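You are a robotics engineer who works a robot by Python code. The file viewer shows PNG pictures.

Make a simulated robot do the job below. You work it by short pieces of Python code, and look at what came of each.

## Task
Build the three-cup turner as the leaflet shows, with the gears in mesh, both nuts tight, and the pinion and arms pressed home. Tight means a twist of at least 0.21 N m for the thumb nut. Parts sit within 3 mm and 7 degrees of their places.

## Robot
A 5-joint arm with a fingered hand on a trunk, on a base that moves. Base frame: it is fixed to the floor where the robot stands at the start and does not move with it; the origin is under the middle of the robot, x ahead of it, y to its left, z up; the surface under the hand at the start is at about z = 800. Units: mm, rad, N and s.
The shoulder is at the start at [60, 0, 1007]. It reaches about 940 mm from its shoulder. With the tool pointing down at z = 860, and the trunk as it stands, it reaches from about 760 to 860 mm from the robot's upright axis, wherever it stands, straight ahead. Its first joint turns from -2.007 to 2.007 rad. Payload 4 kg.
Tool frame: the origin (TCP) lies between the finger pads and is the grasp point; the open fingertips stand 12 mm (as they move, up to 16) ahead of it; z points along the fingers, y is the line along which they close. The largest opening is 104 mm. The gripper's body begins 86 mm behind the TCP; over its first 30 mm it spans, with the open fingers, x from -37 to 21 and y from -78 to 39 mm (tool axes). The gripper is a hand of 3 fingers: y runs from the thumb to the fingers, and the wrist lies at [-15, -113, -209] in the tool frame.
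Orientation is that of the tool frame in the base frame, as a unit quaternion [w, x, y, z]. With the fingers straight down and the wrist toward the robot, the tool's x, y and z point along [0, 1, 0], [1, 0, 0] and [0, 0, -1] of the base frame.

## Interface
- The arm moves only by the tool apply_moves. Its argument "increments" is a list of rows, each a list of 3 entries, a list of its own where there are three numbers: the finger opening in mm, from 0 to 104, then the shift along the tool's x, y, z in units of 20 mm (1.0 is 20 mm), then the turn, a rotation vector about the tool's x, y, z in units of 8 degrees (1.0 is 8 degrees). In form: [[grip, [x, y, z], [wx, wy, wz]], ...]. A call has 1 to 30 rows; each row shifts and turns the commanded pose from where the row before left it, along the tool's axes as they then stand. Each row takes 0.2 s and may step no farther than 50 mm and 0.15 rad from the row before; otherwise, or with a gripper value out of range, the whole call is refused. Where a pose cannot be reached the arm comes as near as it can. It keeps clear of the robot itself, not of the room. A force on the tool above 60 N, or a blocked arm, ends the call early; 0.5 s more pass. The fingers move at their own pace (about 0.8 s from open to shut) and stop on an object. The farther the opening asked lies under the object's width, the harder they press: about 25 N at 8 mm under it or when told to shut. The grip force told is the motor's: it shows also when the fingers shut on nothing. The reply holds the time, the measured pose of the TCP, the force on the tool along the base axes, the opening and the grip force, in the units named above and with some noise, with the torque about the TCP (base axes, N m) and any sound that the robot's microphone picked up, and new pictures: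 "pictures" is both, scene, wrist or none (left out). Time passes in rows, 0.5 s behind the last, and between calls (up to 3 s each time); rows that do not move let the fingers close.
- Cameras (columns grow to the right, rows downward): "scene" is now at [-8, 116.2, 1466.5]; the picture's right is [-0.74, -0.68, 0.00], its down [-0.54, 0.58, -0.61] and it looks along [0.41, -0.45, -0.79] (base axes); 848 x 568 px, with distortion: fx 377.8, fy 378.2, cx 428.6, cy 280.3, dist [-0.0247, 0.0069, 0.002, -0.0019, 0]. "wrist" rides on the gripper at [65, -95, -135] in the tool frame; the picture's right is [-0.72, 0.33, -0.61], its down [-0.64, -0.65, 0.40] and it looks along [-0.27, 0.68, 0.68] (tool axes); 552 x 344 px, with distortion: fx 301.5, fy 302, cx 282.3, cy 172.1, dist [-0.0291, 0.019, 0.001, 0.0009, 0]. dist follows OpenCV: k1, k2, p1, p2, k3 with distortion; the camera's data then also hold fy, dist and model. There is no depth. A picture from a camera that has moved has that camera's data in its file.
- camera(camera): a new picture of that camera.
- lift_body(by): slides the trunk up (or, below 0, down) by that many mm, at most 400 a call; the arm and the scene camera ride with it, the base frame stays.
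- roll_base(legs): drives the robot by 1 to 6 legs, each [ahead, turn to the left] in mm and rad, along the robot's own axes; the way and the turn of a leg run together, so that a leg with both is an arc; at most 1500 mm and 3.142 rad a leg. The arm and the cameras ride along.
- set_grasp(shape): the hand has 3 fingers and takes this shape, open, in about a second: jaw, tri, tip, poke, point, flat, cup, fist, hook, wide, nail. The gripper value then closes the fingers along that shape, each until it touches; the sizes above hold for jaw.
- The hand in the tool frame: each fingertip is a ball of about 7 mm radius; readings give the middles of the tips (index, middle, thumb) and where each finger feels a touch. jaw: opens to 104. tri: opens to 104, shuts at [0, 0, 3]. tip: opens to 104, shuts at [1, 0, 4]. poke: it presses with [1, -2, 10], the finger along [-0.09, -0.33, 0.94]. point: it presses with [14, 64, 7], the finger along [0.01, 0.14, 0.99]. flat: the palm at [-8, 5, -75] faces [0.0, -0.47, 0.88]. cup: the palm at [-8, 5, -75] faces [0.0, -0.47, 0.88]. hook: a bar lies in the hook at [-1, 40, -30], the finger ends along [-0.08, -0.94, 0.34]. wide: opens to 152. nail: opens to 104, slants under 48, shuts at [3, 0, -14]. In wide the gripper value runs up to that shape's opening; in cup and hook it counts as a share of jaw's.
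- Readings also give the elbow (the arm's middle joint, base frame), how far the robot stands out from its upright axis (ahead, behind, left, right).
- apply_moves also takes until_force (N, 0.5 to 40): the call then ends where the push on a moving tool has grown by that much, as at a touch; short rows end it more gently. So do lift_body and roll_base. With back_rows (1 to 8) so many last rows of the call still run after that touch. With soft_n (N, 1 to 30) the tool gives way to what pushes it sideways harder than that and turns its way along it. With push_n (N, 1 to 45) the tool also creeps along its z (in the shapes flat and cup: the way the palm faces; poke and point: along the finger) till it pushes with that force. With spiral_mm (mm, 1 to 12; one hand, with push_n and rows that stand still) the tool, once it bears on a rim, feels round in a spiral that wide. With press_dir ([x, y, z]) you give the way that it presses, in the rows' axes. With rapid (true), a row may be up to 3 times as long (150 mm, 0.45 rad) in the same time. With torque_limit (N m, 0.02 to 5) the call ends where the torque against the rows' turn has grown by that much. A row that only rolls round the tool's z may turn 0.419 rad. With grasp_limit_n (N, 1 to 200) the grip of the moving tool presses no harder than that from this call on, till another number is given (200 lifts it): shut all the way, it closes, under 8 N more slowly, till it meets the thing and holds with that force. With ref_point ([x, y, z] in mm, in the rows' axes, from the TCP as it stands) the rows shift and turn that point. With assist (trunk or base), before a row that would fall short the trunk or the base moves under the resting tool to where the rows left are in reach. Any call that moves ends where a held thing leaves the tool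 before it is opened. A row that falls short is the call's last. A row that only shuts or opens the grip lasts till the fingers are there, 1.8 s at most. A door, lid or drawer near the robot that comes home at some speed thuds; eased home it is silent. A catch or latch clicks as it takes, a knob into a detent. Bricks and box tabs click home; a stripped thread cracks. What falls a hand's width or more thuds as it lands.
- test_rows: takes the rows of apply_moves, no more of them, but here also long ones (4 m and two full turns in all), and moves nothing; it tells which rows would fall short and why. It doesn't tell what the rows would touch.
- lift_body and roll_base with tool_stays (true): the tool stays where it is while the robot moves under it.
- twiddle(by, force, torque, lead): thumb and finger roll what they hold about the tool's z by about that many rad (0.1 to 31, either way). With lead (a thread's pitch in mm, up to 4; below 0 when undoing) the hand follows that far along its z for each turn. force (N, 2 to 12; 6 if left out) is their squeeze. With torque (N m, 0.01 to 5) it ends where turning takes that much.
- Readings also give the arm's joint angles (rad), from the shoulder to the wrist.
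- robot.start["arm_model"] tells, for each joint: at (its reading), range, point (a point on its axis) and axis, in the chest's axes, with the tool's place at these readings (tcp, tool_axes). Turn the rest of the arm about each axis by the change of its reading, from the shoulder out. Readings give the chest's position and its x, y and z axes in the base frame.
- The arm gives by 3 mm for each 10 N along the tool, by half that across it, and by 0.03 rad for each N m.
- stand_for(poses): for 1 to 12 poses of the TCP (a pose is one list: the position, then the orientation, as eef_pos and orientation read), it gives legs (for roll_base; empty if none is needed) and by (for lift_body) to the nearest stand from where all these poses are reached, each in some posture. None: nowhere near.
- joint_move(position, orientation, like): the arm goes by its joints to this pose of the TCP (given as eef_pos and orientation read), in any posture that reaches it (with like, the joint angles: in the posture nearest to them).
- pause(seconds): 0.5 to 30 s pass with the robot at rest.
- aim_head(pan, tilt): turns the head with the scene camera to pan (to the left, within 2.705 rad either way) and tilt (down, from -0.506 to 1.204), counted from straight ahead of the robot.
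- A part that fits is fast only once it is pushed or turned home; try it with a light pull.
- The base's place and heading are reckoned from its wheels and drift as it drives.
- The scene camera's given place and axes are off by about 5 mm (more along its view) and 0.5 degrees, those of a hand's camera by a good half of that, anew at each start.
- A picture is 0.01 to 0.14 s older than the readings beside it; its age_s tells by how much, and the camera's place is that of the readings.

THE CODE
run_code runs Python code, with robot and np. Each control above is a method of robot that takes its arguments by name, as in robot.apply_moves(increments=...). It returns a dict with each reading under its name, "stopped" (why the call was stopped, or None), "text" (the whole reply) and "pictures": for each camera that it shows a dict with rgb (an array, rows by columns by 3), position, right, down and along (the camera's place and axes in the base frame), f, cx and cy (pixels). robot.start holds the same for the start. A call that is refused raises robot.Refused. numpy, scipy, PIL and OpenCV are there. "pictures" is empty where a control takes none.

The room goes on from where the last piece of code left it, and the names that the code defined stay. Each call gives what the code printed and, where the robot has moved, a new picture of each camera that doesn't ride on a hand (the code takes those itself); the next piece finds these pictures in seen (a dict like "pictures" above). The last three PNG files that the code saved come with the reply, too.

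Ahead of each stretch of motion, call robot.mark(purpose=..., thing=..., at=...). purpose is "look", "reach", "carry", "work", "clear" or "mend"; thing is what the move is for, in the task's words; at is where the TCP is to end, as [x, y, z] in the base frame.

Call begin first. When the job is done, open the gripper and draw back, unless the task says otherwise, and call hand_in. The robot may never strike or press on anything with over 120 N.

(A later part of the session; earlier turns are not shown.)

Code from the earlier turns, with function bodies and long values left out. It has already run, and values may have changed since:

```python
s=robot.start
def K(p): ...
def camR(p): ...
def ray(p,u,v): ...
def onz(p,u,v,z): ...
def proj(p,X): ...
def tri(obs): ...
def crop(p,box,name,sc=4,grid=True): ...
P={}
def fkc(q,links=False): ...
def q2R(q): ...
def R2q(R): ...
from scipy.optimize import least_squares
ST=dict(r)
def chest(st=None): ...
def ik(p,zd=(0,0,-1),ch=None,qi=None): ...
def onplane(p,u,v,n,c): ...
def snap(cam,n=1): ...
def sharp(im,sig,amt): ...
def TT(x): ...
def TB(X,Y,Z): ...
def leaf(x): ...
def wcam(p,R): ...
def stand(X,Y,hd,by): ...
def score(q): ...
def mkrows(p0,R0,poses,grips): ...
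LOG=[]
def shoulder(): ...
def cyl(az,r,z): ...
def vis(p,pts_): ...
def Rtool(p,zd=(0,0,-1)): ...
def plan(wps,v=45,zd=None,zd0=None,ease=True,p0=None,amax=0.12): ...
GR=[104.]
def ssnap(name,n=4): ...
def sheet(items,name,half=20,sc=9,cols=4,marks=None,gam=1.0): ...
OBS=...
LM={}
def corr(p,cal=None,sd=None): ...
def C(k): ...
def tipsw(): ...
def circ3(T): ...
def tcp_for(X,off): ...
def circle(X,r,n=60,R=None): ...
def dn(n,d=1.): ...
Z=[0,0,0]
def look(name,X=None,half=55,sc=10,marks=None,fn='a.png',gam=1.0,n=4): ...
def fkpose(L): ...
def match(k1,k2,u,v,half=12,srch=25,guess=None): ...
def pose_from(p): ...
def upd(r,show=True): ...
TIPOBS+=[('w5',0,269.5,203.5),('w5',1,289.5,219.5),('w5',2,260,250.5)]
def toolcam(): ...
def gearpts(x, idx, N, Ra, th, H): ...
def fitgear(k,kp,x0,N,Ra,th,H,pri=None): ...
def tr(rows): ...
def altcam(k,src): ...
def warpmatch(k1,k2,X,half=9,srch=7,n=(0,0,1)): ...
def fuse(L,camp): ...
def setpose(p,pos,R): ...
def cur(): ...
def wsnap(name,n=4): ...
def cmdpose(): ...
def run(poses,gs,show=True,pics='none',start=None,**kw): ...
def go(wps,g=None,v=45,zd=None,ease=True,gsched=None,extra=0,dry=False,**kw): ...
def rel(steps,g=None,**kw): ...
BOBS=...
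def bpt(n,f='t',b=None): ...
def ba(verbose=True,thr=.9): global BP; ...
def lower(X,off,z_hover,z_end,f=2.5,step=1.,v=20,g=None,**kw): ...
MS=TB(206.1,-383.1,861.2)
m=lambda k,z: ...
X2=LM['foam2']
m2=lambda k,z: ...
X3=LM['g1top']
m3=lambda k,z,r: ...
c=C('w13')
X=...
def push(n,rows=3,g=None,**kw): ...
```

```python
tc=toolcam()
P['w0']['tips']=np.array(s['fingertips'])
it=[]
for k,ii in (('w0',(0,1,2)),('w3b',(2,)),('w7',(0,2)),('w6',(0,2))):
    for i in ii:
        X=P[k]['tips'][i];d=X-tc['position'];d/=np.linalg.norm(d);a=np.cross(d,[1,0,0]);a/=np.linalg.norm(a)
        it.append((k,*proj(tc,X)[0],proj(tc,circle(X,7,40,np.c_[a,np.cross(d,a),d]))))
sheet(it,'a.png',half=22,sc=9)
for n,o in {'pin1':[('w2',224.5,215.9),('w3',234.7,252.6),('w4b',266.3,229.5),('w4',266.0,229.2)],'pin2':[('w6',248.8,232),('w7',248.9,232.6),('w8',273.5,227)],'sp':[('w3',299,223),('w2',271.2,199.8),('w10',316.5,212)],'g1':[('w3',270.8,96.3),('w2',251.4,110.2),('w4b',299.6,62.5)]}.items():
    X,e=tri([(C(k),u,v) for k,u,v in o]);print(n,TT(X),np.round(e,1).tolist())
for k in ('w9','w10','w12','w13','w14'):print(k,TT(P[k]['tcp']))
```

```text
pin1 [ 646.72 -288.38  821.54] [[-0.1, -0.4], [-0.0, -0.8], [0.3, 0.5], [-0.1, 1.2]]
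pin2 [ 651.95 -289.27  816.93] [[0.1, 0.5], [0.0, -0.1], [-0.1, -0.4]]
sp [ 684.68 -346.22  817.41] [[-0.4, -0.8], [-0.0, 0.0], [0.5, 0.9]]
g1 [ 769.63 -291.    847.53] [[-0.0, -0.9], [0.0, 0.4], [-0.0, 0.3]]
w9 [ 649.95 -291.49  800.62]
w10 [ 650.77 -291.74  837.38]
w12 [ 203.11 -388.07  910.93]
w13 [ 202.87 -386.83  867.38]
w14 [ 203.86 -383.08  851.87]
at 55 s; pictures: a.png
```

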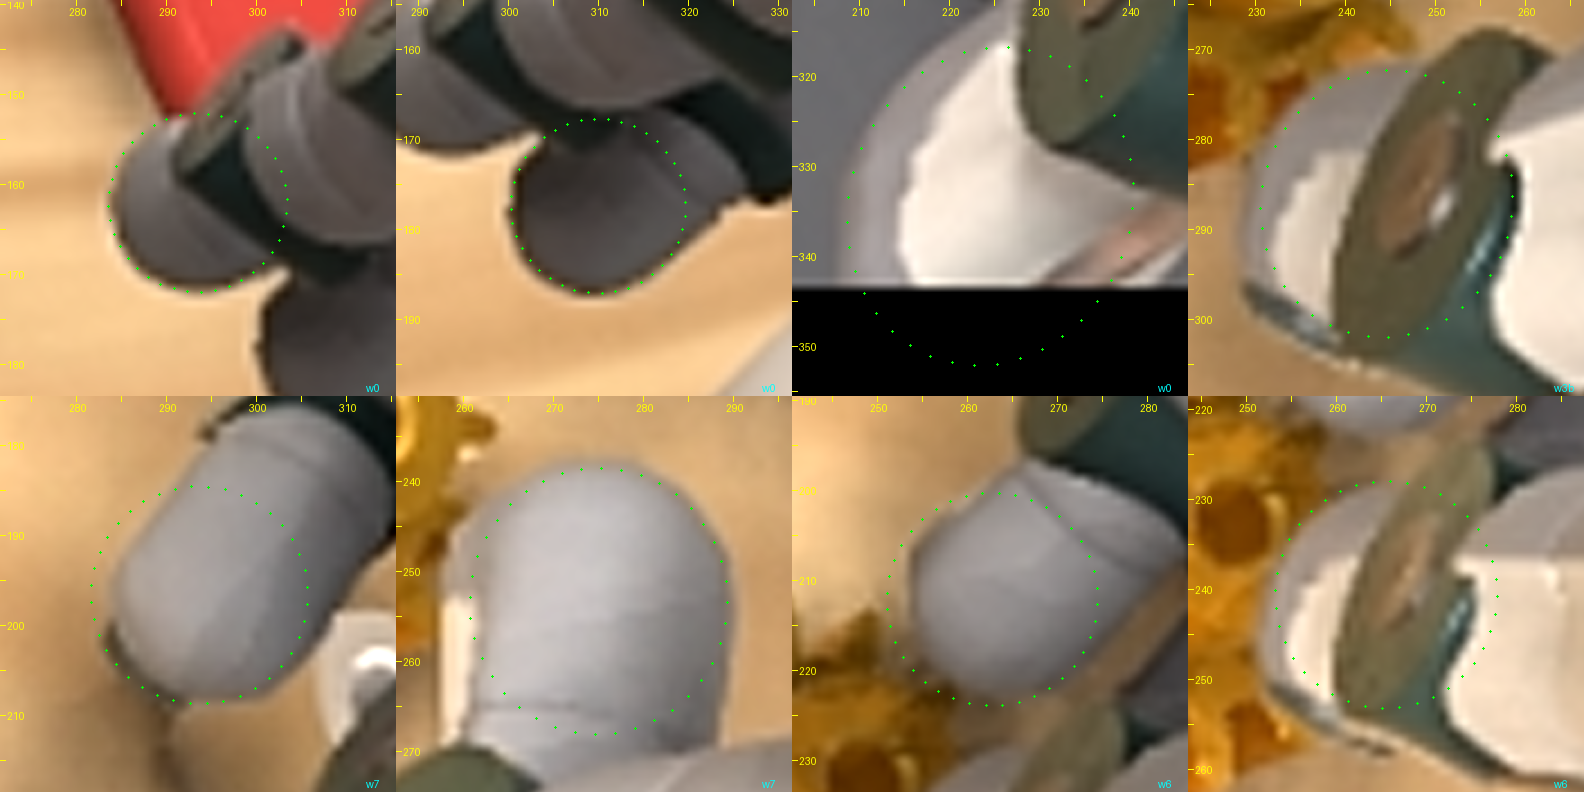

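```python
new=[('w13','iL','t',136.2,212),('w13','aM','t',211.6,170),('w13','iR','t',264.7,139.2),('w13','aR','t',298.9,121.3),('w13','sR','t',348.2,89.7),('w13','iL','c',126.8,221.5),('w13','iR','c',253.6,149),('w13','m','c',246,239.5)]
for n in ('iL','aM','iR','aR'):
    u,v=[(a[3],a[4]) for a in new if a[1]==n and a[2]=='t'][0];X=onz(C('w13'),u,v,bpt(n)[2]);u2,v2,sc=warpmatch('w13','w14',X,half=6,srch=9);print(n,u2,v2,sc);new.append(('w14',n,'t',u2,v2))
BOBS=[b for b in BOBS if not(b[2]=='b' and b[0][0]=='w') and b[:2]!=('w12','aL')]+new
OBS['baseFR'].append(('w13',299.7,69.7))
OBS.pop('corner');LM.pop('corner')
TIPOBS+=[('w0',0,293.2,162.3),('w0',1,309.7,177.7),('w0',2,224,334.3)]
ba(False)
for ks in (('w1','w12'),('w1','w13'),('w11','w12'),('w11','w13'),('w12','w14'),('w1','w14'),('w11','w14'),('s2','w13'),('s2','w12')):
    for n in ('iL','aL','aM','iR','aR'):
        o=[(C(b[0]),b[3],b[4]) for b in BOBS if b[0] in ks and b[1]==n and b[2]=='t']
        if len(o)==2: X,e=tri(o);print(ks,n,TT(X),np.round(e,1).tolist())
```

```text
iL 156.4739455258601 196.45792375917839 0.91832286
aM 230.15899601689995 156.56099927620133 0.91637975
iR 282.24010922678116 127.399034108951 0.9706789
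aR 314.3771238511396 111.39269394054989 0.97347456
cal {'wrist': array([ 0.28,  1.04,  0.72,  0.15, -1.37, -1.1 ]), 'scene': array([ 0.88,  1.17,  6.37, -4.81,  1.35,  1.22])} {0: array([  0.37,   1.6 , -27.6 ]), 1: array([0., 0., 0.])} rms 0.6032308429842652
BP [251.953, -384.07, -0.026, 50.142, 158.451, 45.529, 845.276, 858.48, 861.449, 846.406, 883.009, 861.816, 846.332] +- [0.3  0.68 0.   0.14 0.46 0.22 1.4  0.9  0.92 0.99 0.9  1.08 1.03]
[('pinion', 'w4b', [0.0, 1.4]), ('g1top', 'w4b', [0.0, 1.0]), ('aMt', 'w1', [-1.3, 0.2]), ('orR', 'w12', [-0.6, -1.5]), ('iLc', 'w12', [0.0, -1.0]), ('iRc', 'w12', [-1.2, 0.2]), ('iLt', 'w14', [-1.3, 0.3]), ('tip0', 'w3b', [-2.0, -0.1]), ('tip2', 'w3b', [1.6, 0.8]), ('tip1', 'w4b', [-0.1, -1.0]), ('tip2', 'w5', [0.9, -0.6])]
('w1', 'w12') aM [ 251.45 -385.24  856.22] [[0.1, 0.0], [-0.1, -0.0]]
('w1', 'w12') iR [ 250.28 -435.77  859.16] [[0.0, 0.0], [-0.0, -0.0]]
('w1', 'w12') aR [ 249.   -484.93  857.95] [[-0.2, -0.1], [0.2, 0.1]]
('w1', 'w13') aM [ 251.71 -384.97  857.29] [[-0.3, -0.2], [0.4, 0.3]]
('w1', 'w13') iR [ 250.58 -435.28  860.32] [[-0.2, -0.2], [0.3, 0.3]]
('w1', 'w13') aR [ 249.12 -484.61  858.46] [[0.1, 0.1], [-0.1, -0.1]]
('w11', 'w12') iL [ 252.91 -334.16  860.96] [[0.0, -0.2], [-0.0, 0.2]]
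('w11', 'w13') iL [ 253.   -333.97  861.36] [[-0.0, 0.1], [0.1, -0.1]]
('w12', 'w14') iL [ 252.57 -333.01  864.49] [[-0.1, -0.1], [0.1, 0.1]]
('w12', 'w14') aM [ 251.54 -383.1   859.88] [[-0.4, -0.4], [0.4, 0.5]]
('w12', 'w14') iR [ 250.35 -432.97  862.43] [[-0.3, -0.3], [0.3, 0.4]]
('w12', 'w14') aR [ 248.89 -484.45  858.46] [[-0.1, -0.1], [0.1, 0.1]]
('w1', 'w14') aM [ 251.81 -384.83  857.96] [[-0.4, -0.3], [0.5, 0.4]]
('w1', 'w14') iR [ 250.6  -435.1   860.83] [[-0.2, -0.2], [0.3, 0.3]]
('w1', 'w14') aR [ 249.13 -484.71  858.27] [[0.1, 0.1], [-0.1, -0.1]]
('w11', 'w14') iL [ 253.05 -334.28  861.37] [[0.3, -0.2], [-0.4, 0.4]]
('s2', 'w13') iL [ 252.82 -333.69  861.66] [[-0.0, -0.1], [-0.1, 0.3]]
('s2', 'w13') aM [ 251.91 -384.66  857.61] [[-0.0, -0.0], [0.0, 0.0]]
('s2', 'w13') iR [ 250.7  -435.09  860.44] [[-0.1, -0.0], [0.1, 0.1]]
('s2', 'w13') aR [ 249.34 -484.71  858.38] [[0.2, 0.1], [-0.3, -0.3]]
('s2', 'w12') iL [ 252.8  -334.17  860.63] [[0.0, 0.1], [-0.0, -0.0]]
('s2', 'w12') aM [ 251.86 -387.08  853.29] [[0.1, -0.3], [-0.0, 0.1]]
('s2', 'w12') iR [ 250.54 -437.4   857.16] [[-0.1, -0.1], [0.0, 0.0]]
('s2', 'w12') aR [ 249.26 -485.43  857.47] [[-0.3, -0.3], [0.2, 0.1]]
at 55 s; pictures: none, as the robot has not moved
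```

```python
r=rel([[0,0,.8]]*6,until_force=7,g=0)
look('w15',X=cur()[0]+[0,0,10],marks=np.r_[circle(bpt('m',864.8),8),circle(bpt('m',856.5),17)])
```

```text
clock: 56.7 | eef_pos: [91.9, -423.5, 853.6] | contact_force: [0.8, 1.9, -2.6] | ft_torque: [0.01, 0.0, 0.01] | opening: 10.5 | gripper_force: 10.3 | fingertips: [[2.6, 12.2, -13.8], [-9.5, -2.7, -58.8], [3.2, -12.6, -14.9]] | touch: [[4.1, 6.9, -11.3], -, [1.9, -7.6, -12.0]] | joint angles: [0.225, 1.157, 0.0, 2.4, 0.0, -1.061, -0.002] | joints allow a turn about the tool's z of: [0.0, 0.0]
  at [ 203.74 -382.62  854.45] moved [-0.12  0.45  2.58] vs cmd [ 0.22  0.87 -0.87] rot err [ 0.   -0.09  0.07]
at 57 s; pictures: scene, a.png
```

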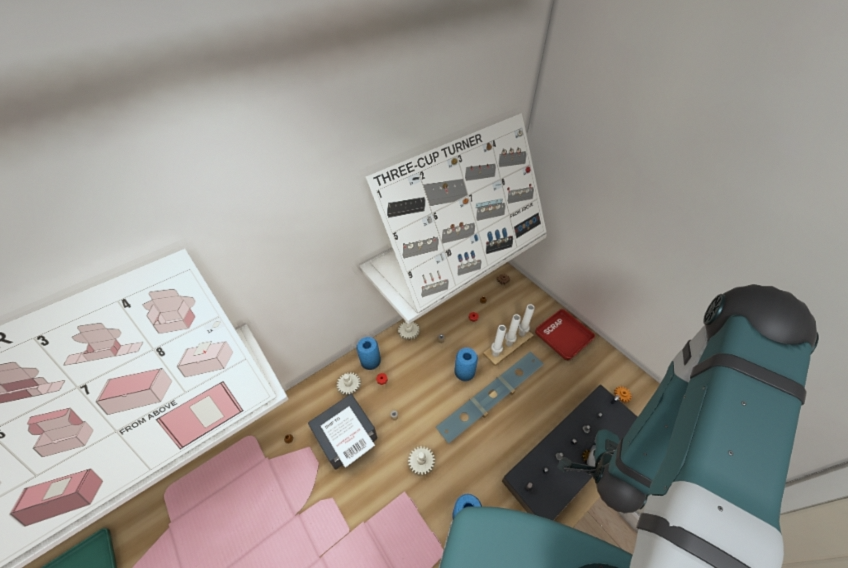

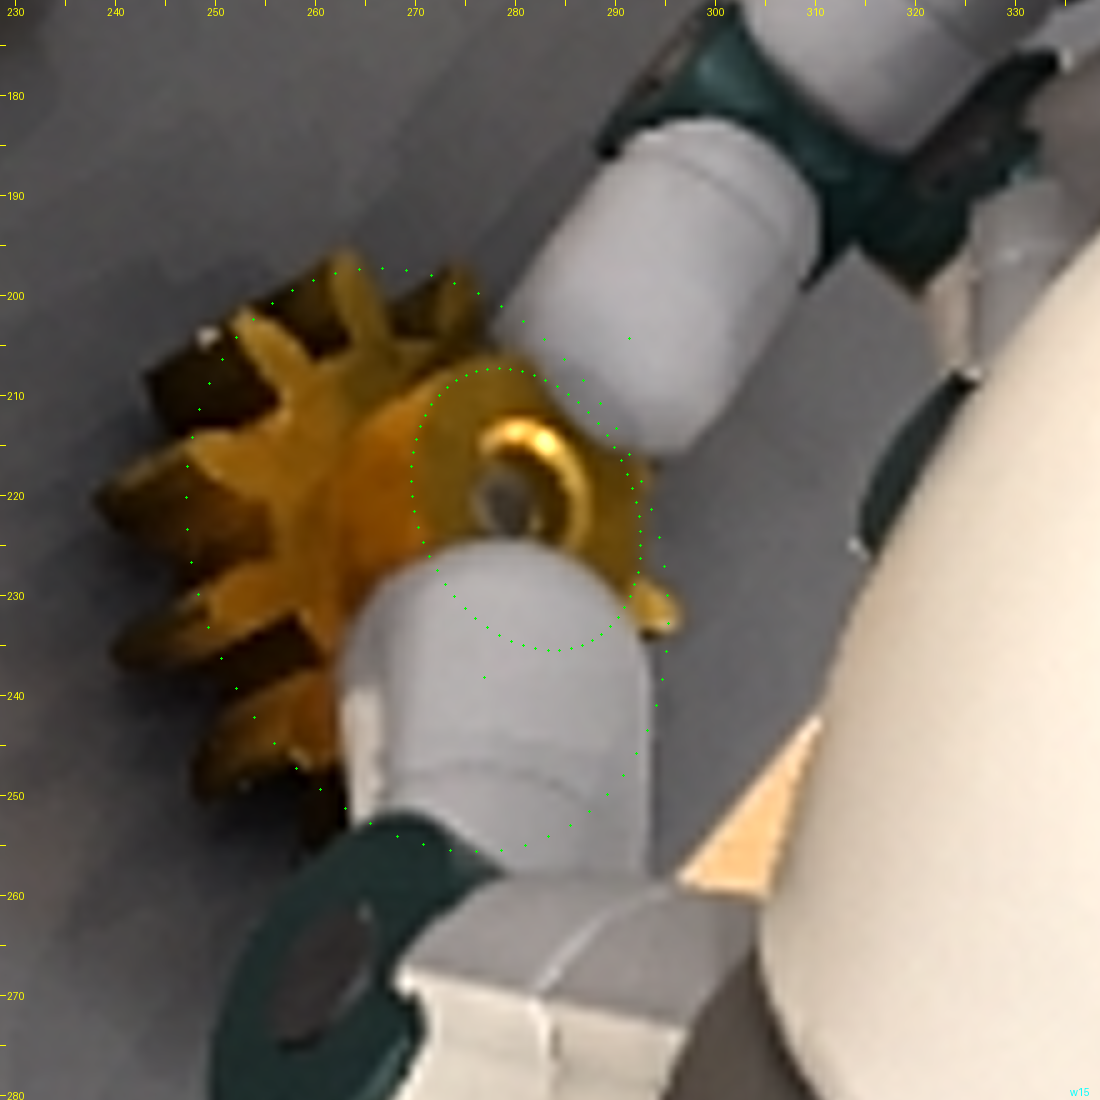

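```python
print('left shelf corner',TT(onz(C('s2'),256,351,1095)),'box',[TT(tri([(C('s2'),*a),(C('s1'),*b)])[0]) for a,b in [((288.5,393),(227.5,507)),((339,361.5),(288.5,480.5)),((365.5,399),(304,517))]])
print('foam3',TT(onz(C('s2'),476,489.5,886)),'g3',TT(onz(C('s2'),420,430,846)),'g2',TT(onz(C('s2'),334.7,343.5,846)))
def boxd(X,lo,hi): return np.linalg.norm(np.maximum(np.maximum(lo-X,X-hi),0),axis=-1)
OBST={'shelfR':([629,-645,1084],[850,-197,1400]),'shelfL':([640,115,1084],[850,900,1400]),'brR':([760,-250,1010],[850,-215,1090]),'wallB':([820,-900,700],[900,900,2000]),'wallR':([0,-900,700],[900,-735,2000]),
'foam1':([535,-357,800],[591,-301,887]),'foam2':([732,-174,800],[788,-118,887]),'foam3':([276,-121,800],[332,-65,887]),'arms':([540,-550,800],[565,-425,934]),'box':([560,-40,800],[690,75,865])}
HS=[([0,0,-8],14),([0,35,-30],16),([0,-35,-30],14),([0,45,-60],20),([0,-40,-60],20),([-8,15,-100],28),([-8,-20,-100],30),([-8,-50,-110],30),([-12,-50,-140],36),([-15,-80,-170],36),([-15,-113,-209],38),([65,-95,-135],22),([30,-85,-150],14)]
def clear(poses,ch=None,skip=()):
    ch=ch or chest();res={}
    for p,R in poses:
        q,_,e=ik(p,R[:,2],ch);_,_,L=fkc(q,True);el=ch[0]+ch[1]@L[2];wr=ch[0]+ch[1]@L[3]
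        S=[(p+R@np.array(a),r_) for a,r_ in HS]+[(wr+(el-wr)*t,36+26*t) for t in np.linspace(.1,1,8)]
        X=np.array([TT(a) for a,_ in S]);rr=np.array([b for _,b in S])
        for n,(lo,hi) in OBST.items():
            if n in skip: continue
            d=(boxd(X,np.array(lo),np.array(hi))-rr);i=d.argmin()
            if d[i]<res.get(n,(40,))[0]: res[n]=(round(float(d[i])),int(i),TT(p).round().tolist())
    return res
BL=LM['bushL'].copy()
wp=[TB(330,-290,935),TB(470,-110,935),TB(570,60,915),TB(640,105,885)]
print(clear(plan(wp+[BL+[0,0,30],BL],v=20,p0=cur()[0]+[0,0,50])))
robot.mark(purpose='clear',thing='pinion',at=[float(x) for x in cur()[0]+[0,0,55]])
r=rel([Z,[0,0,8],[0,0,22],[0,0,20],[0,0,6]],g=30)
look('w16',X=bpt('m'),half=40,marks=np.r_[circle(bpt('m',864.8),8),circle(bpt('m',856.5),17),circle(bpt('m',846.5),17)])
```

```text
left shelf corner [ 634.53   79.47 1095.  ] box [array([675.07,  74.39, 871.64]), array([674.82, -43.05, 867.37]), array([566.63, -40.2 , 869.31])]
foam3 [306.05 -94.19 886.  ] g3 [455.77 -91.3  846.  ] g2 [734.26 -61.81 846.  ]
Traceback (most recent call last):
  File "code48", line 21, in <module>
    print(clear(plan(wp+[BL+[0,0,30],BL],v=20,p0=cur()[0]+[0,0,50])))
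                ~~~~^^^^^^^^^^^^^^^^^^^^^^^^^^^^^^^^^^^^^^^^^^^^^^^
  File "code13", line 26, in plan
    out.append((p,Rtool(p,z0*(1-a)+z1*a)))
                  ~~~~~^^^^^^^^^^^^^^^^^
  File "code13", line 4, in Rtool
    if e>1.5: raise ValueError(f'out of reach {TT(np.array(p))} err {e:.1f}')
              ^^^^^^^^^^^^^^^^^^^^^^^^^^^^^^^^^^^^^^^^^^^^^^^^^^^^^^^^^^^^^^^
ValueError: out of reach [ 291.6  -326.64  929.87] err 2.2
at 57 s; pictures: none, as the robot has not moved
```

```python
OBST['shelfL']=([632,77,1084],[850,900,1400]);OBST['box']=([563,-45,800],[678,77,872])
wp=[TB(345,-335,930),TB(490,-110,935),TB(570,70,925),TB(645,112,885)]
print(clear(plan(wp+[BL+[0,0,30],BL],v=20,p0=cur()[0]+[0,0,50])))
robot.mark(purpose='clear',thing='pinion',at=[float(x) for x in cur()[0]+[0,0,50]])
r=rel([Z,[0,0,8],[0,0,20],[0,0,16],[0,0,5]],g=30)
look('w16',X=bpt('m'),half=40,marks=np.r_[circle(bpt('m',864.8),8),circle(bpt('m',856.5),17),circle(bpt('m',846.5),17)])
```

```text
{'box': (22, 4, [703.0, 130.0, 818.0]), 'shelfL': (3, 10, [702.0, 130.0, 853.0])}
clock: 58.1 | eef_pos: [91.8, -425.5, 903.1] | contact_force: [-0.5, 0.1, -0.7] | ft_torque: [-0.03, 0.01, -0.01] | opening: 30.0 | gripper_force: 0.0 | fingertips: [[2.9, 22.3, -13.6], [-8.9, -3.4, -47.2], [1.8, -22.6, -14.9]] | joint angles: [0.22, 0.977, 0.0, 2.51, 0.0, -0.993, 0.003] | joints allow a turn about the tool's z of: [0.0, 0.0]
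  at [ 205.08 -383.48  903.71] moved [ 1.34 -0.86 49.25] vs cmd [ 1.45  0.06 -0.67] rot err [-0.12  0.12 -0.06]
at 58 s; pictures: scene, a.png
```

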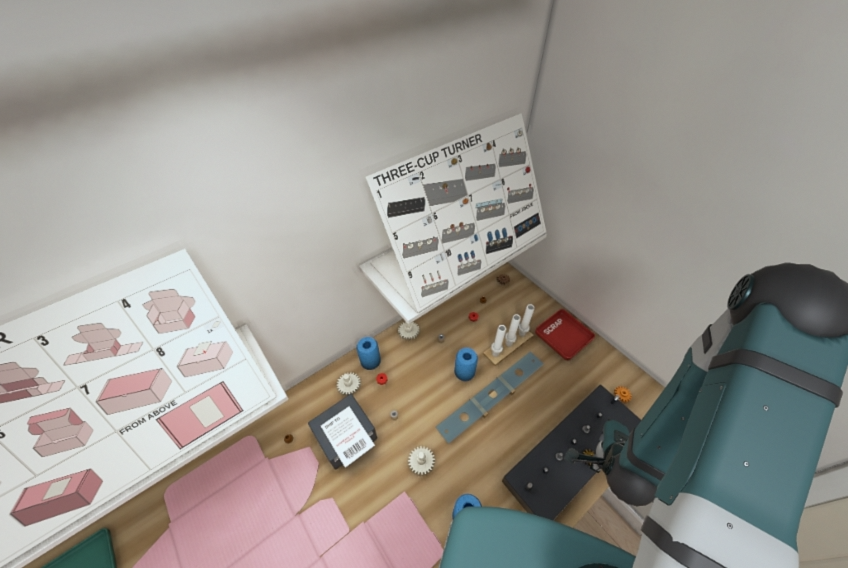

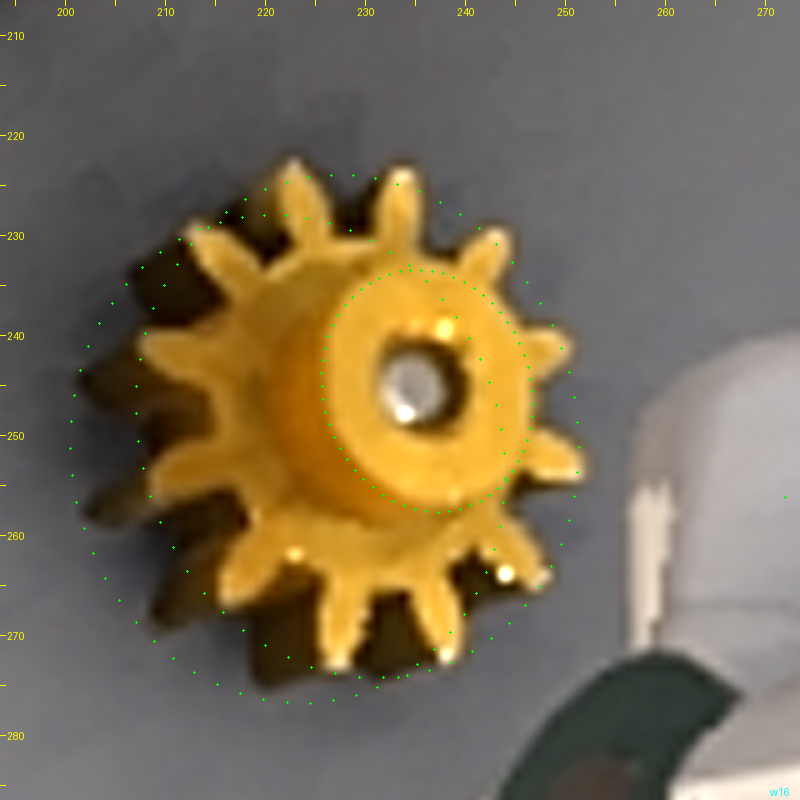

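```python
robot.mark(purpose='reach',thing='bushing',at=[float(x) for x in BL])
wp=[TB(345,-335,930),TB(490,-110,935),TB(560,75,925),TB(615,122,890)]
print(clear(plan(wp+[TB(670,130,845),TB(700,131,828)],v=15)))
upd(robot.set_grasp(shape='tri'))
go(wp,g=28,v=45,extra=1)
wsnap('w17');crop(P['w17'],(0,0,552,344),'a.png',2.6);c=C('w17');sheet([('w17',*proj(c,BL)[0],proj(c,BL))],'b.png',half=25,sc=16)
```

```text
{'box': (25, 4, [700.0, 131.0, 828.0]), 'shelfL': (18, 13, [700.0, 131.0, 828.0])}
clock: 59.0 | eef_pos: [91.9, -425.7, 902.9] | contact_force: [-0.7, 0.7, 0.3] | ft_torque: [-0.02, 0.01, -0.04] | opening: 94.6 | gripper_force: 0.0 | fingertips: [[6.9, 56.5, 3.2], [-9.6, 56.1, 3.8], [1.8, -57.3, 2.1]] | joint angles: [0.22, 0.979, 0.0, 2.508, 0.0, -0.993, 0.003]
clock: 66.1 | eef_pos: [625.9, -49.5, 892.3] | contact_force: [0.4, 0.6, 0.3] | ft_torque: [0.03, 0.02, -0.03] | opening: 27.7 | gripper_force: 0.0 | fingertips: [[9.4, 21.6, 4.3], [-8.9, 21.3, 3.8], [0.5, -23.2, 3.3]] | joint angles: [-1.365, 1.066, 0.0, 1.794, 0.0, -0.361, 0.003] | joints allow a turn about the tool's z of: [0.0, 0.0]
  at [615.85 122.74 892.25] moved [410.73 506.45 -11.08] vs cmd [0.85 0.74 2.25] rot err [0.14 0.11 0.11]
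at 66 s; pictures: scene, a.png, b.png
```

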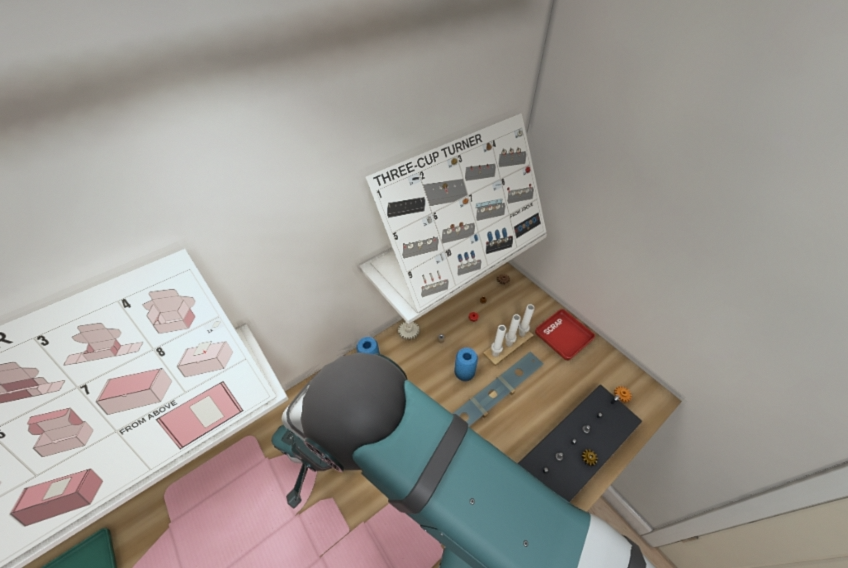

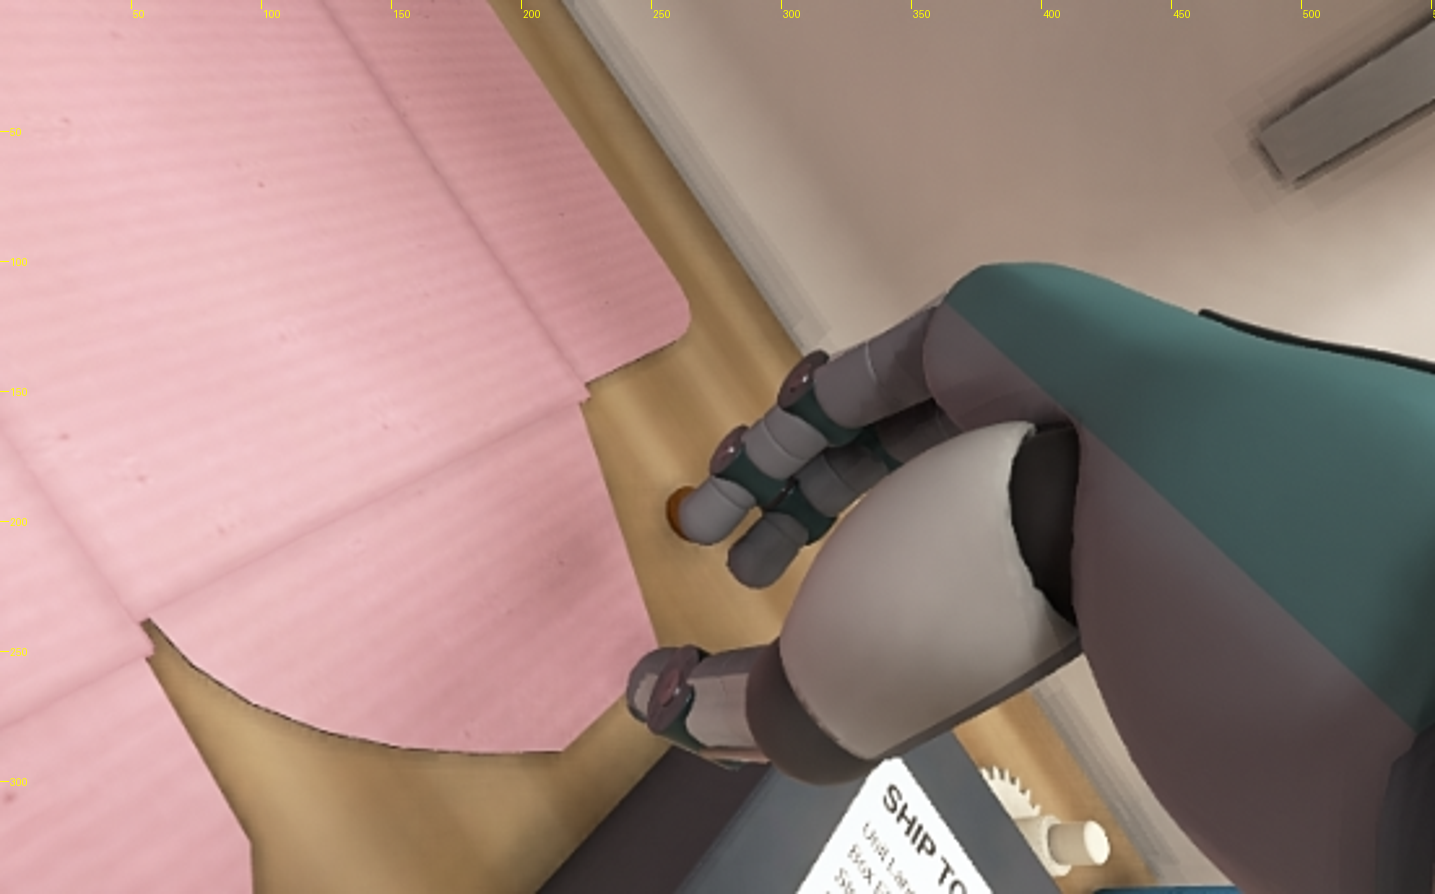

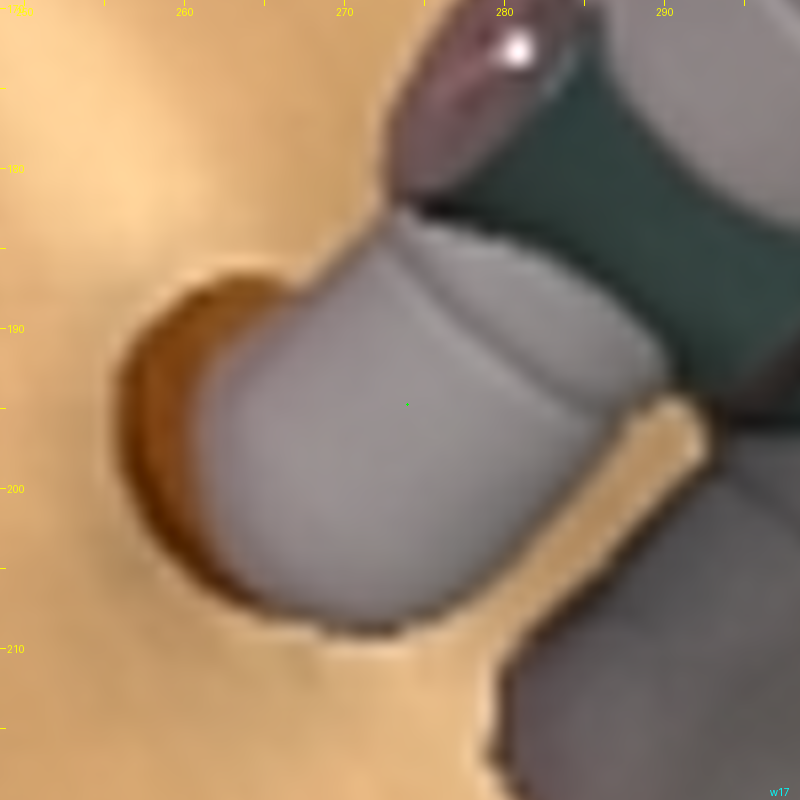

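```python
X=onz(C('w17'),265.3,197.6,801);print(TT(X))
BL=np.array([X[0],X[1],815])
go([TB(660,128,852),tcp_for(X+[0,0,36],[0,2,0])],g=28,v=25,extra=1)
look('w18',X=BL,half=40,marks=np.r_[circle(X,10)]);print(clear([cur()]))
```

```text
[706.57 131.7  801.  ]
clock: 67.8 | eef_pos: [713.9, -65.3, 836.4] | contact_force: [0.6, -0.7, -0.6] | ft_torque: [-0.02, 0.01, -0.02] | opening: 27.7 | gripper_force: 0.0 | fingertips: [[9.4, 21.6, 4.3], [-8.9, 21.3, 3.8], [0.5, -23.2, 3.3]] | joint angles: [-1.333, 1.337, 0.0, 1.323, 0.0, -0.168, -0.003] | joints allow a turn about the tool's z of: [0.0, 0.0]
  at [706.01 131.43 836.11] moved [ 90.16   8.69 -56.15] vs cmd [ 1.36  0.32 -0.89] rot err [-0.17 -0.09 -0.2 ] 
{'shelfL': (12, 10, [706.0, 131.0, 836.0]), 'box': (29, 4, [706.0, 131.0, 836.0])}
at 68 s; pictures: scene, a.png
```

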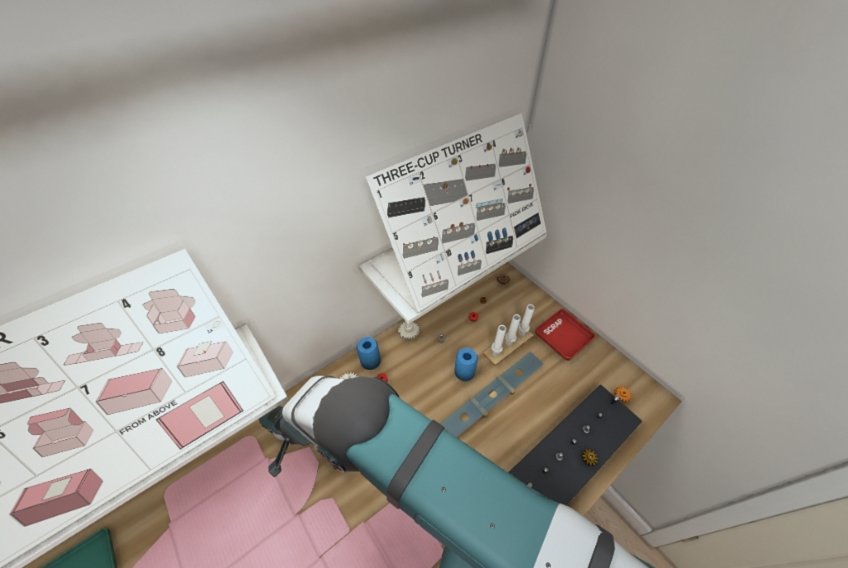

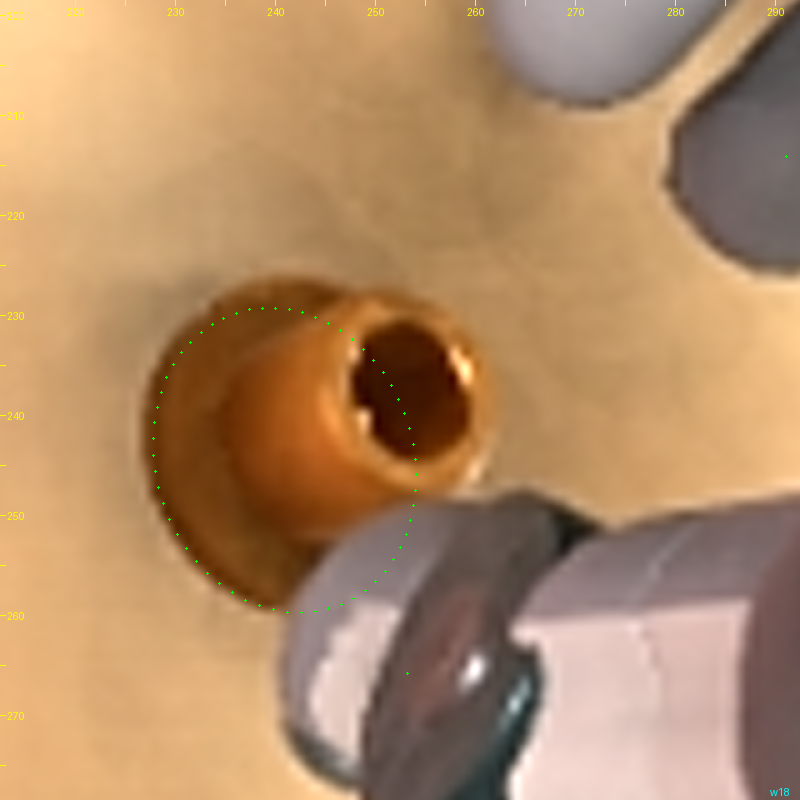

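```python
def vfit(k,top,bot,zb):
    c=C(k);X=onz(c,*bot,zb)
    o=least_squares(lambda x:np.r_[proj(c,[x[0],x[1],zb])[0]-bot,proj(c,x)[0]-top],np.r_[X[:2],zb+10]);return o.x,o.fun
X,e=vfit('w18',(253.5,237.3),(241.2,242.8),800.3);print(TT(X),e)
BL=X.copy();GOFF=np.array([.2,1.5,3.6])
go([tcp_for([X[0],X[1],820],GOFF),tcp_for([X[0],X[1],809.6],GOFF)],v=10,g=28,until_force=3)
r=rel([Z,Z],g=0,grasp_limit_n=9)
look('w19',X=BL,half=40,marks=np.r_[circle(BL,6.7)]);print(circ3(np.array(ST['fingertips'])))
```

```text
[707.57 132.29 814.96] [ 0.05  0.11 -0.05 -0.1 ]
clock: 69.2 | eef_pos: [716.7, -65.6, 813.2] | contact_force: [0.6, 0.4, 0.3] | ft_torque: [-0.03, 0.0, -0.01] | opening: 27.7 | gripper_force: 0.1 | fingertips: [[9.4, 21.6, 4.3], [-8.9, 21.3, 3.8], [0.5, -23.2, 3.3]] | joint angles: [-1.332, 1.405, 0.0, 1.255, 0.0, -0.168, -0.005] | joints allow a turn about the tool's z of: [0.0, 0.0]
  at [707.73 131.49 813.62] moved [  1.72   0.06 -22.49] vs cmd [ 1.54 -0.17  0.42] rot err [-0.2  -0.16 -0.13] 
clock: 70.7 | eef_pos: [716.0, -65.7, 813.4] | contact_force: [0.4, -0.2, 1.5] | ft_torque: [0.0, -0.02, 0.02] | opening: 9.8 | gripper_force: 4.1 | fingertips: [[8.5, 9.4, 3.0], [-9.5, 11.8, 3.4], [0.2, -12.4, 2.7]] | touch: [[3.3, 4.3, 3.3], [-4.0, 8.9, 10.9], [-0.5, -7.7, 5.5]] | joint angles: [-1.333, 1.405, 0.0, 1.257, 0.0, -0.169, -0.003] | joints allow a turn about the tool's z of: [0.0, 0.0]
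  at [707.06 131.72 813.75] moved [-0.68  0.23  0.13] vs cmd [0.8  0.01 0.84] rot err [-0.17 -0.12 -0.12] 
(array([-1.8 ,  0.84]), np.float64(13.392268405910746))
at 71 s; pictures: scene, a.png
```

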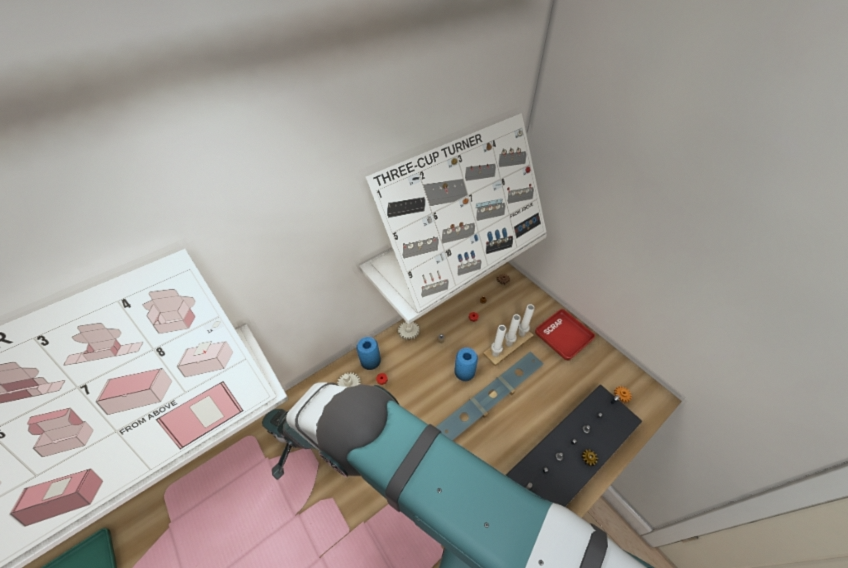

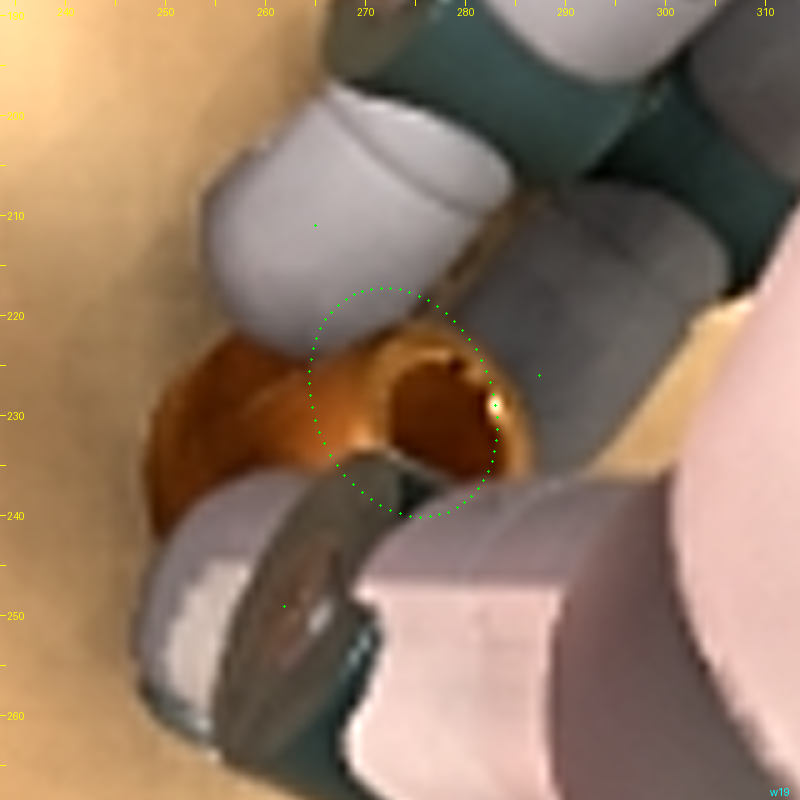

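```python
robot.mark(purpose='carry',thing='bushing',at=[float(x) for x in bpt('aM')])
r=rel([Z,[0,0,2],[0,0,6],TB(-4,0,9),TB(-10,-1,6)],g=0)
look('w20',half=40);print(circ3(np.array(ST['fingertips'])))
```

```text
clock: 72.2 | eef_pos: [701.8, -63.0, 836.3] | contact_force: [0.6, 0.1, -0.3] | ft_torque: [0.01, -0.02, 0.0] | opening: 7.5 | gripper_force: 6.5 | fingertips: [[7.9, 6.5, 3.2], [-9.0, 11.7, 4.9], [0.4, -11.6, 3.7]] | touch: [[3.1, 4.0, 3.1], [-4.7, 9.0, 11.0], [-0.8, -7.0, 5.1]] | joint angles: [-1.337, 1.318, 0.0, 1.382, 0.0, -0.208, 0.0] | joints allow a turn about the tool's z of: [0.0, 0.0]
  at [693.28 130.39 835.6 ] moved [-13.78  -1.32  21.85] vs cmd [ 1.11 -0.41 -0.68] rot err [-0.27  0.03  0.04] 
(array([-3.2 ,  0.49]), np.float64(12.618442225376475))
at 72 s; pictures: scene, a.png
```

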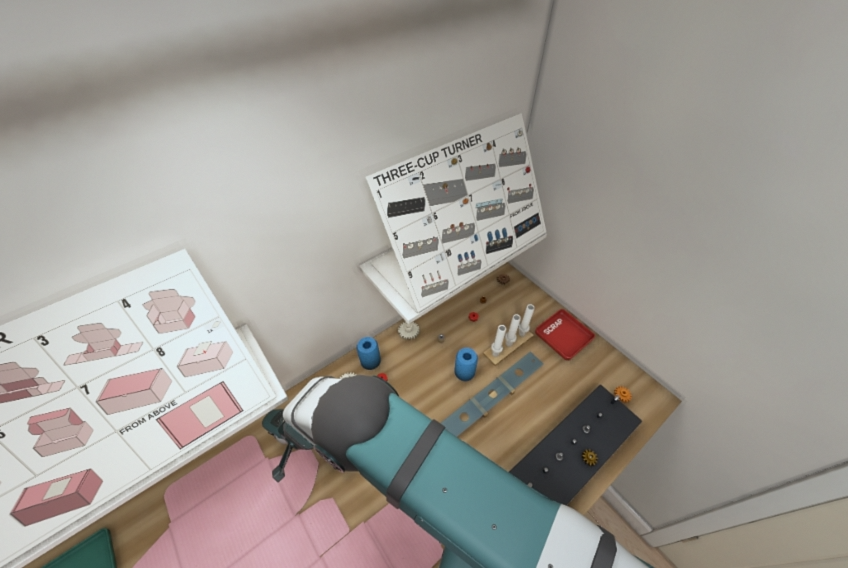

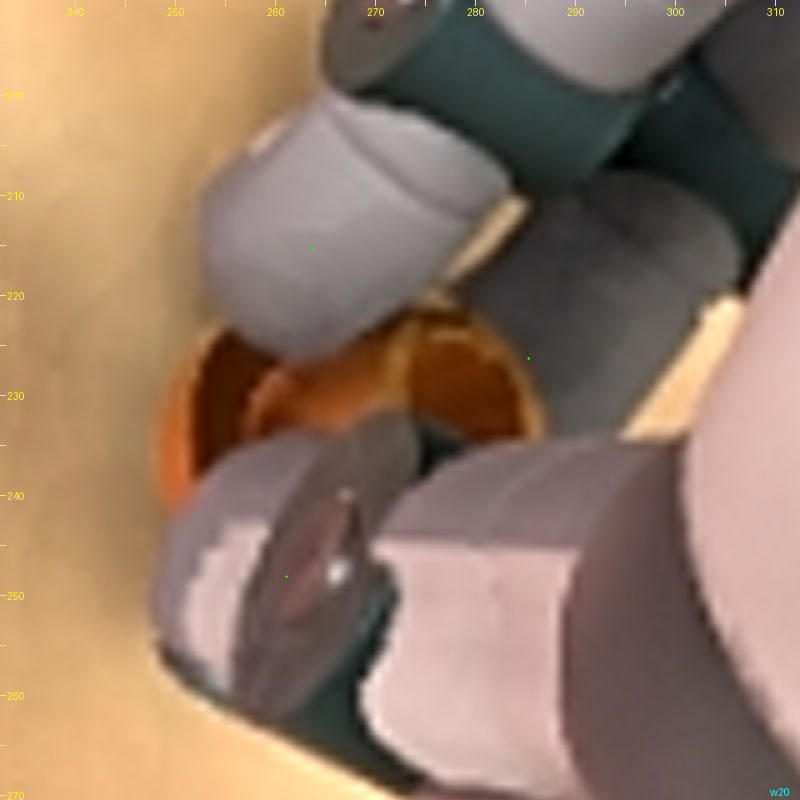

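```python
tc=toolcam()
for z in (-2,-1,0): print(onz(tc,279.3,229.5,z))
OFF=np.array([-2,.3,14.])
T=bpt('aM');t_=tcp_for(T+[0,0,25],OFF)
wp=[TB(630,126,868),TB(560,85,915),TB(490,-110,930),TB(330,-345,918),t_]
print(clear(plan(wp,v=15)))
go(wp,g=0,v=45,extra=1)
look('w21',X=T+[0,0,15],half=50,marks=np.r_[circle(T,4)]);print(circ3(np.array(ST['fingertips'])))
```

```text
[-2.49  1.94 -2.  ]
[-2.99  2.67 -1.  ]
[-3.5  3.4  0. ]
{'shelfL': (23, 10, [687.0, 131.0, 839.0]), 'box': (29, 0, [601.0, 112.0, 889.0])}
clock: 76.3 | eef_pos: [139.9, -436.4, 895.7] | contact_force: [-0.1, 1.2, 0.2] | ft_torque: [0.03, 0.03, 0.02] | opening: 6.0 | gripper_force: 9.1 | fingertips: [[8.3, 5.7, 2.2], [-9.1, 9.2, 4.2], [-0.2, -10.8, 3.3]] | touch: [[2.8, 3.7, 4.7], [-7.3, 6.7, 4.2], [-0.8, -5.7, 3.8]] | joint angles: [0.086, 0.991, 0.0, 2.445, 0.0, -0.942, -0.003] | joints allow a turn about the tool's z of: [0.0, 0.0]
  at [ 253.82 -383.07  895.72] moved [-439.45 -513.46   60.11] vs cmd [ 0.2  -0.13 -1.76] rot err [-0.07 -0.11 -0.25] 
(array([-1.8 ,  0.47]), np.float64(11.379836239842586))
at 76 s; pictures: scene, a.png
```

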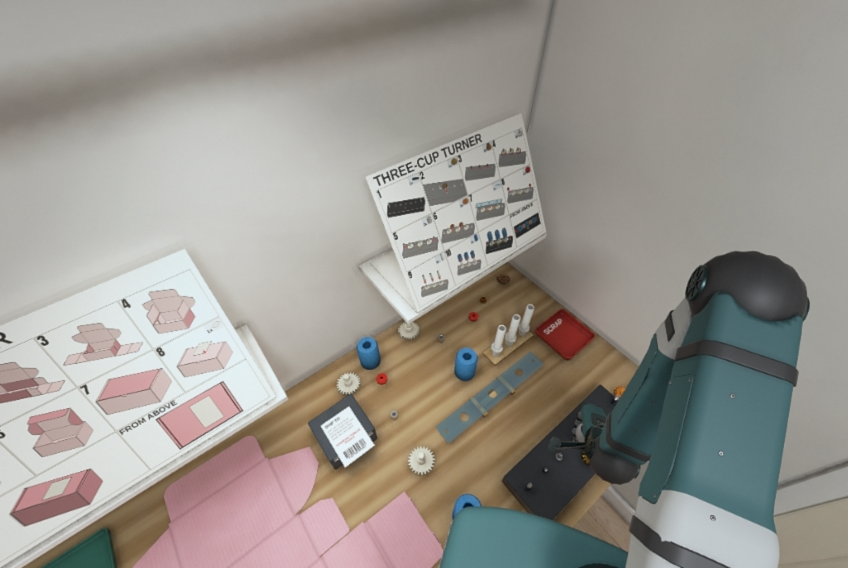

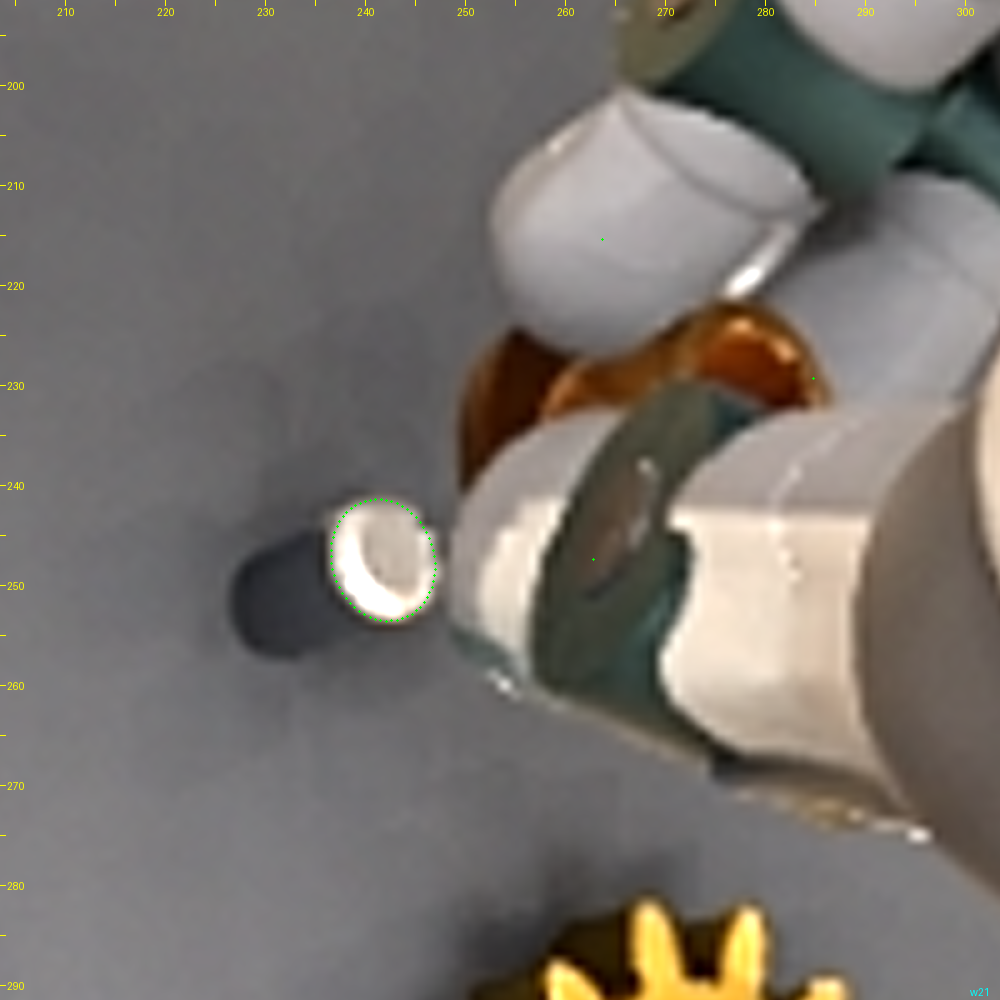

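```python
OFF=np.array([-2.2,1.2,13.7]);print(proj(tc,circle(OFF,11))[:,0].min())
T2=onz(C('w21'),242.3,247,858.5);print(TT(T2),TT(T));T=(T+T2)/2
def insert(X,off,z_top,z_seat,f=2.5,step=1.3,above=5,g=None,v=15,beyond=4):
    """one call: glide to just over the post, then creep down until the force grows"""
    st=cmdpose()[:2];t_=tcp_for([X[0],X[1],z_top+above],off);g=GR[0] if g is None else g
    poses=plan([t_],v=v,p0=st[0]);n=min(30-len(poses),int(np.ceil((z_top+above-z_seat+beyond)/step)));step=(z_top+above-z_seat+beyond)/n
    poses+=[(t_-[0,0,step*(i+1)],poses[-1][1]) for i in range(n)]
    r=run(poses,g,start=st,until_force=f);p,R=cur();print('  part bottom at',TT(p+R@off));return r
r=insert(T,OFF,858.5,844,step=1.6,v=5)
look('w22',X=T,half=50,marks=np.r_[circle(bpt('aM',847),11),circle(bpt('aM',859.3),6.7)])
```

```text
247.62870077505605
[ 252.11 -384.52  858.5 ] [ 251.95 -384.07  858.48]
clock: 78.9 | eef_pos: [139.7, -437.1, 873.7] | contact_force: [1.3, 0.3, -0.4] | ft_torque: [0.02, 0.0, -0.02] | opening: 5.3 | gripper_force: 8.7 | fingertips: [[8.3, 5.7, 2.2], [-8.9, 10.7, 3.5], [-0.8, -10.8, 3.1]] | touch: [[3.4, 4.3, 5.4], [-5.9, 7.1, 4.9], [-2.8, -5.8, 2.9]] | joint angles: [0.086, 1.068, 0.0, 2.4, 0.0, -0.974, -0.003] | joints allow a turn about the tool's z of: [0.0, 0.0] | stopped in row 11: the force on the tool changed by as much as was asked; the commanded pose now lies on the row's line, as far along as the tool got
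  at [ 254.16 -382.71  873.83] moved [  0.33   0.35 -21.88] vs cmd [ 0.66 -0.45 20.13] rot err [-0.04 -0.07 -0.2 ] STOP
  part bottom at [ 252.69 -384.77  860.14]
at 79 s; pictures: scene, a.png
```

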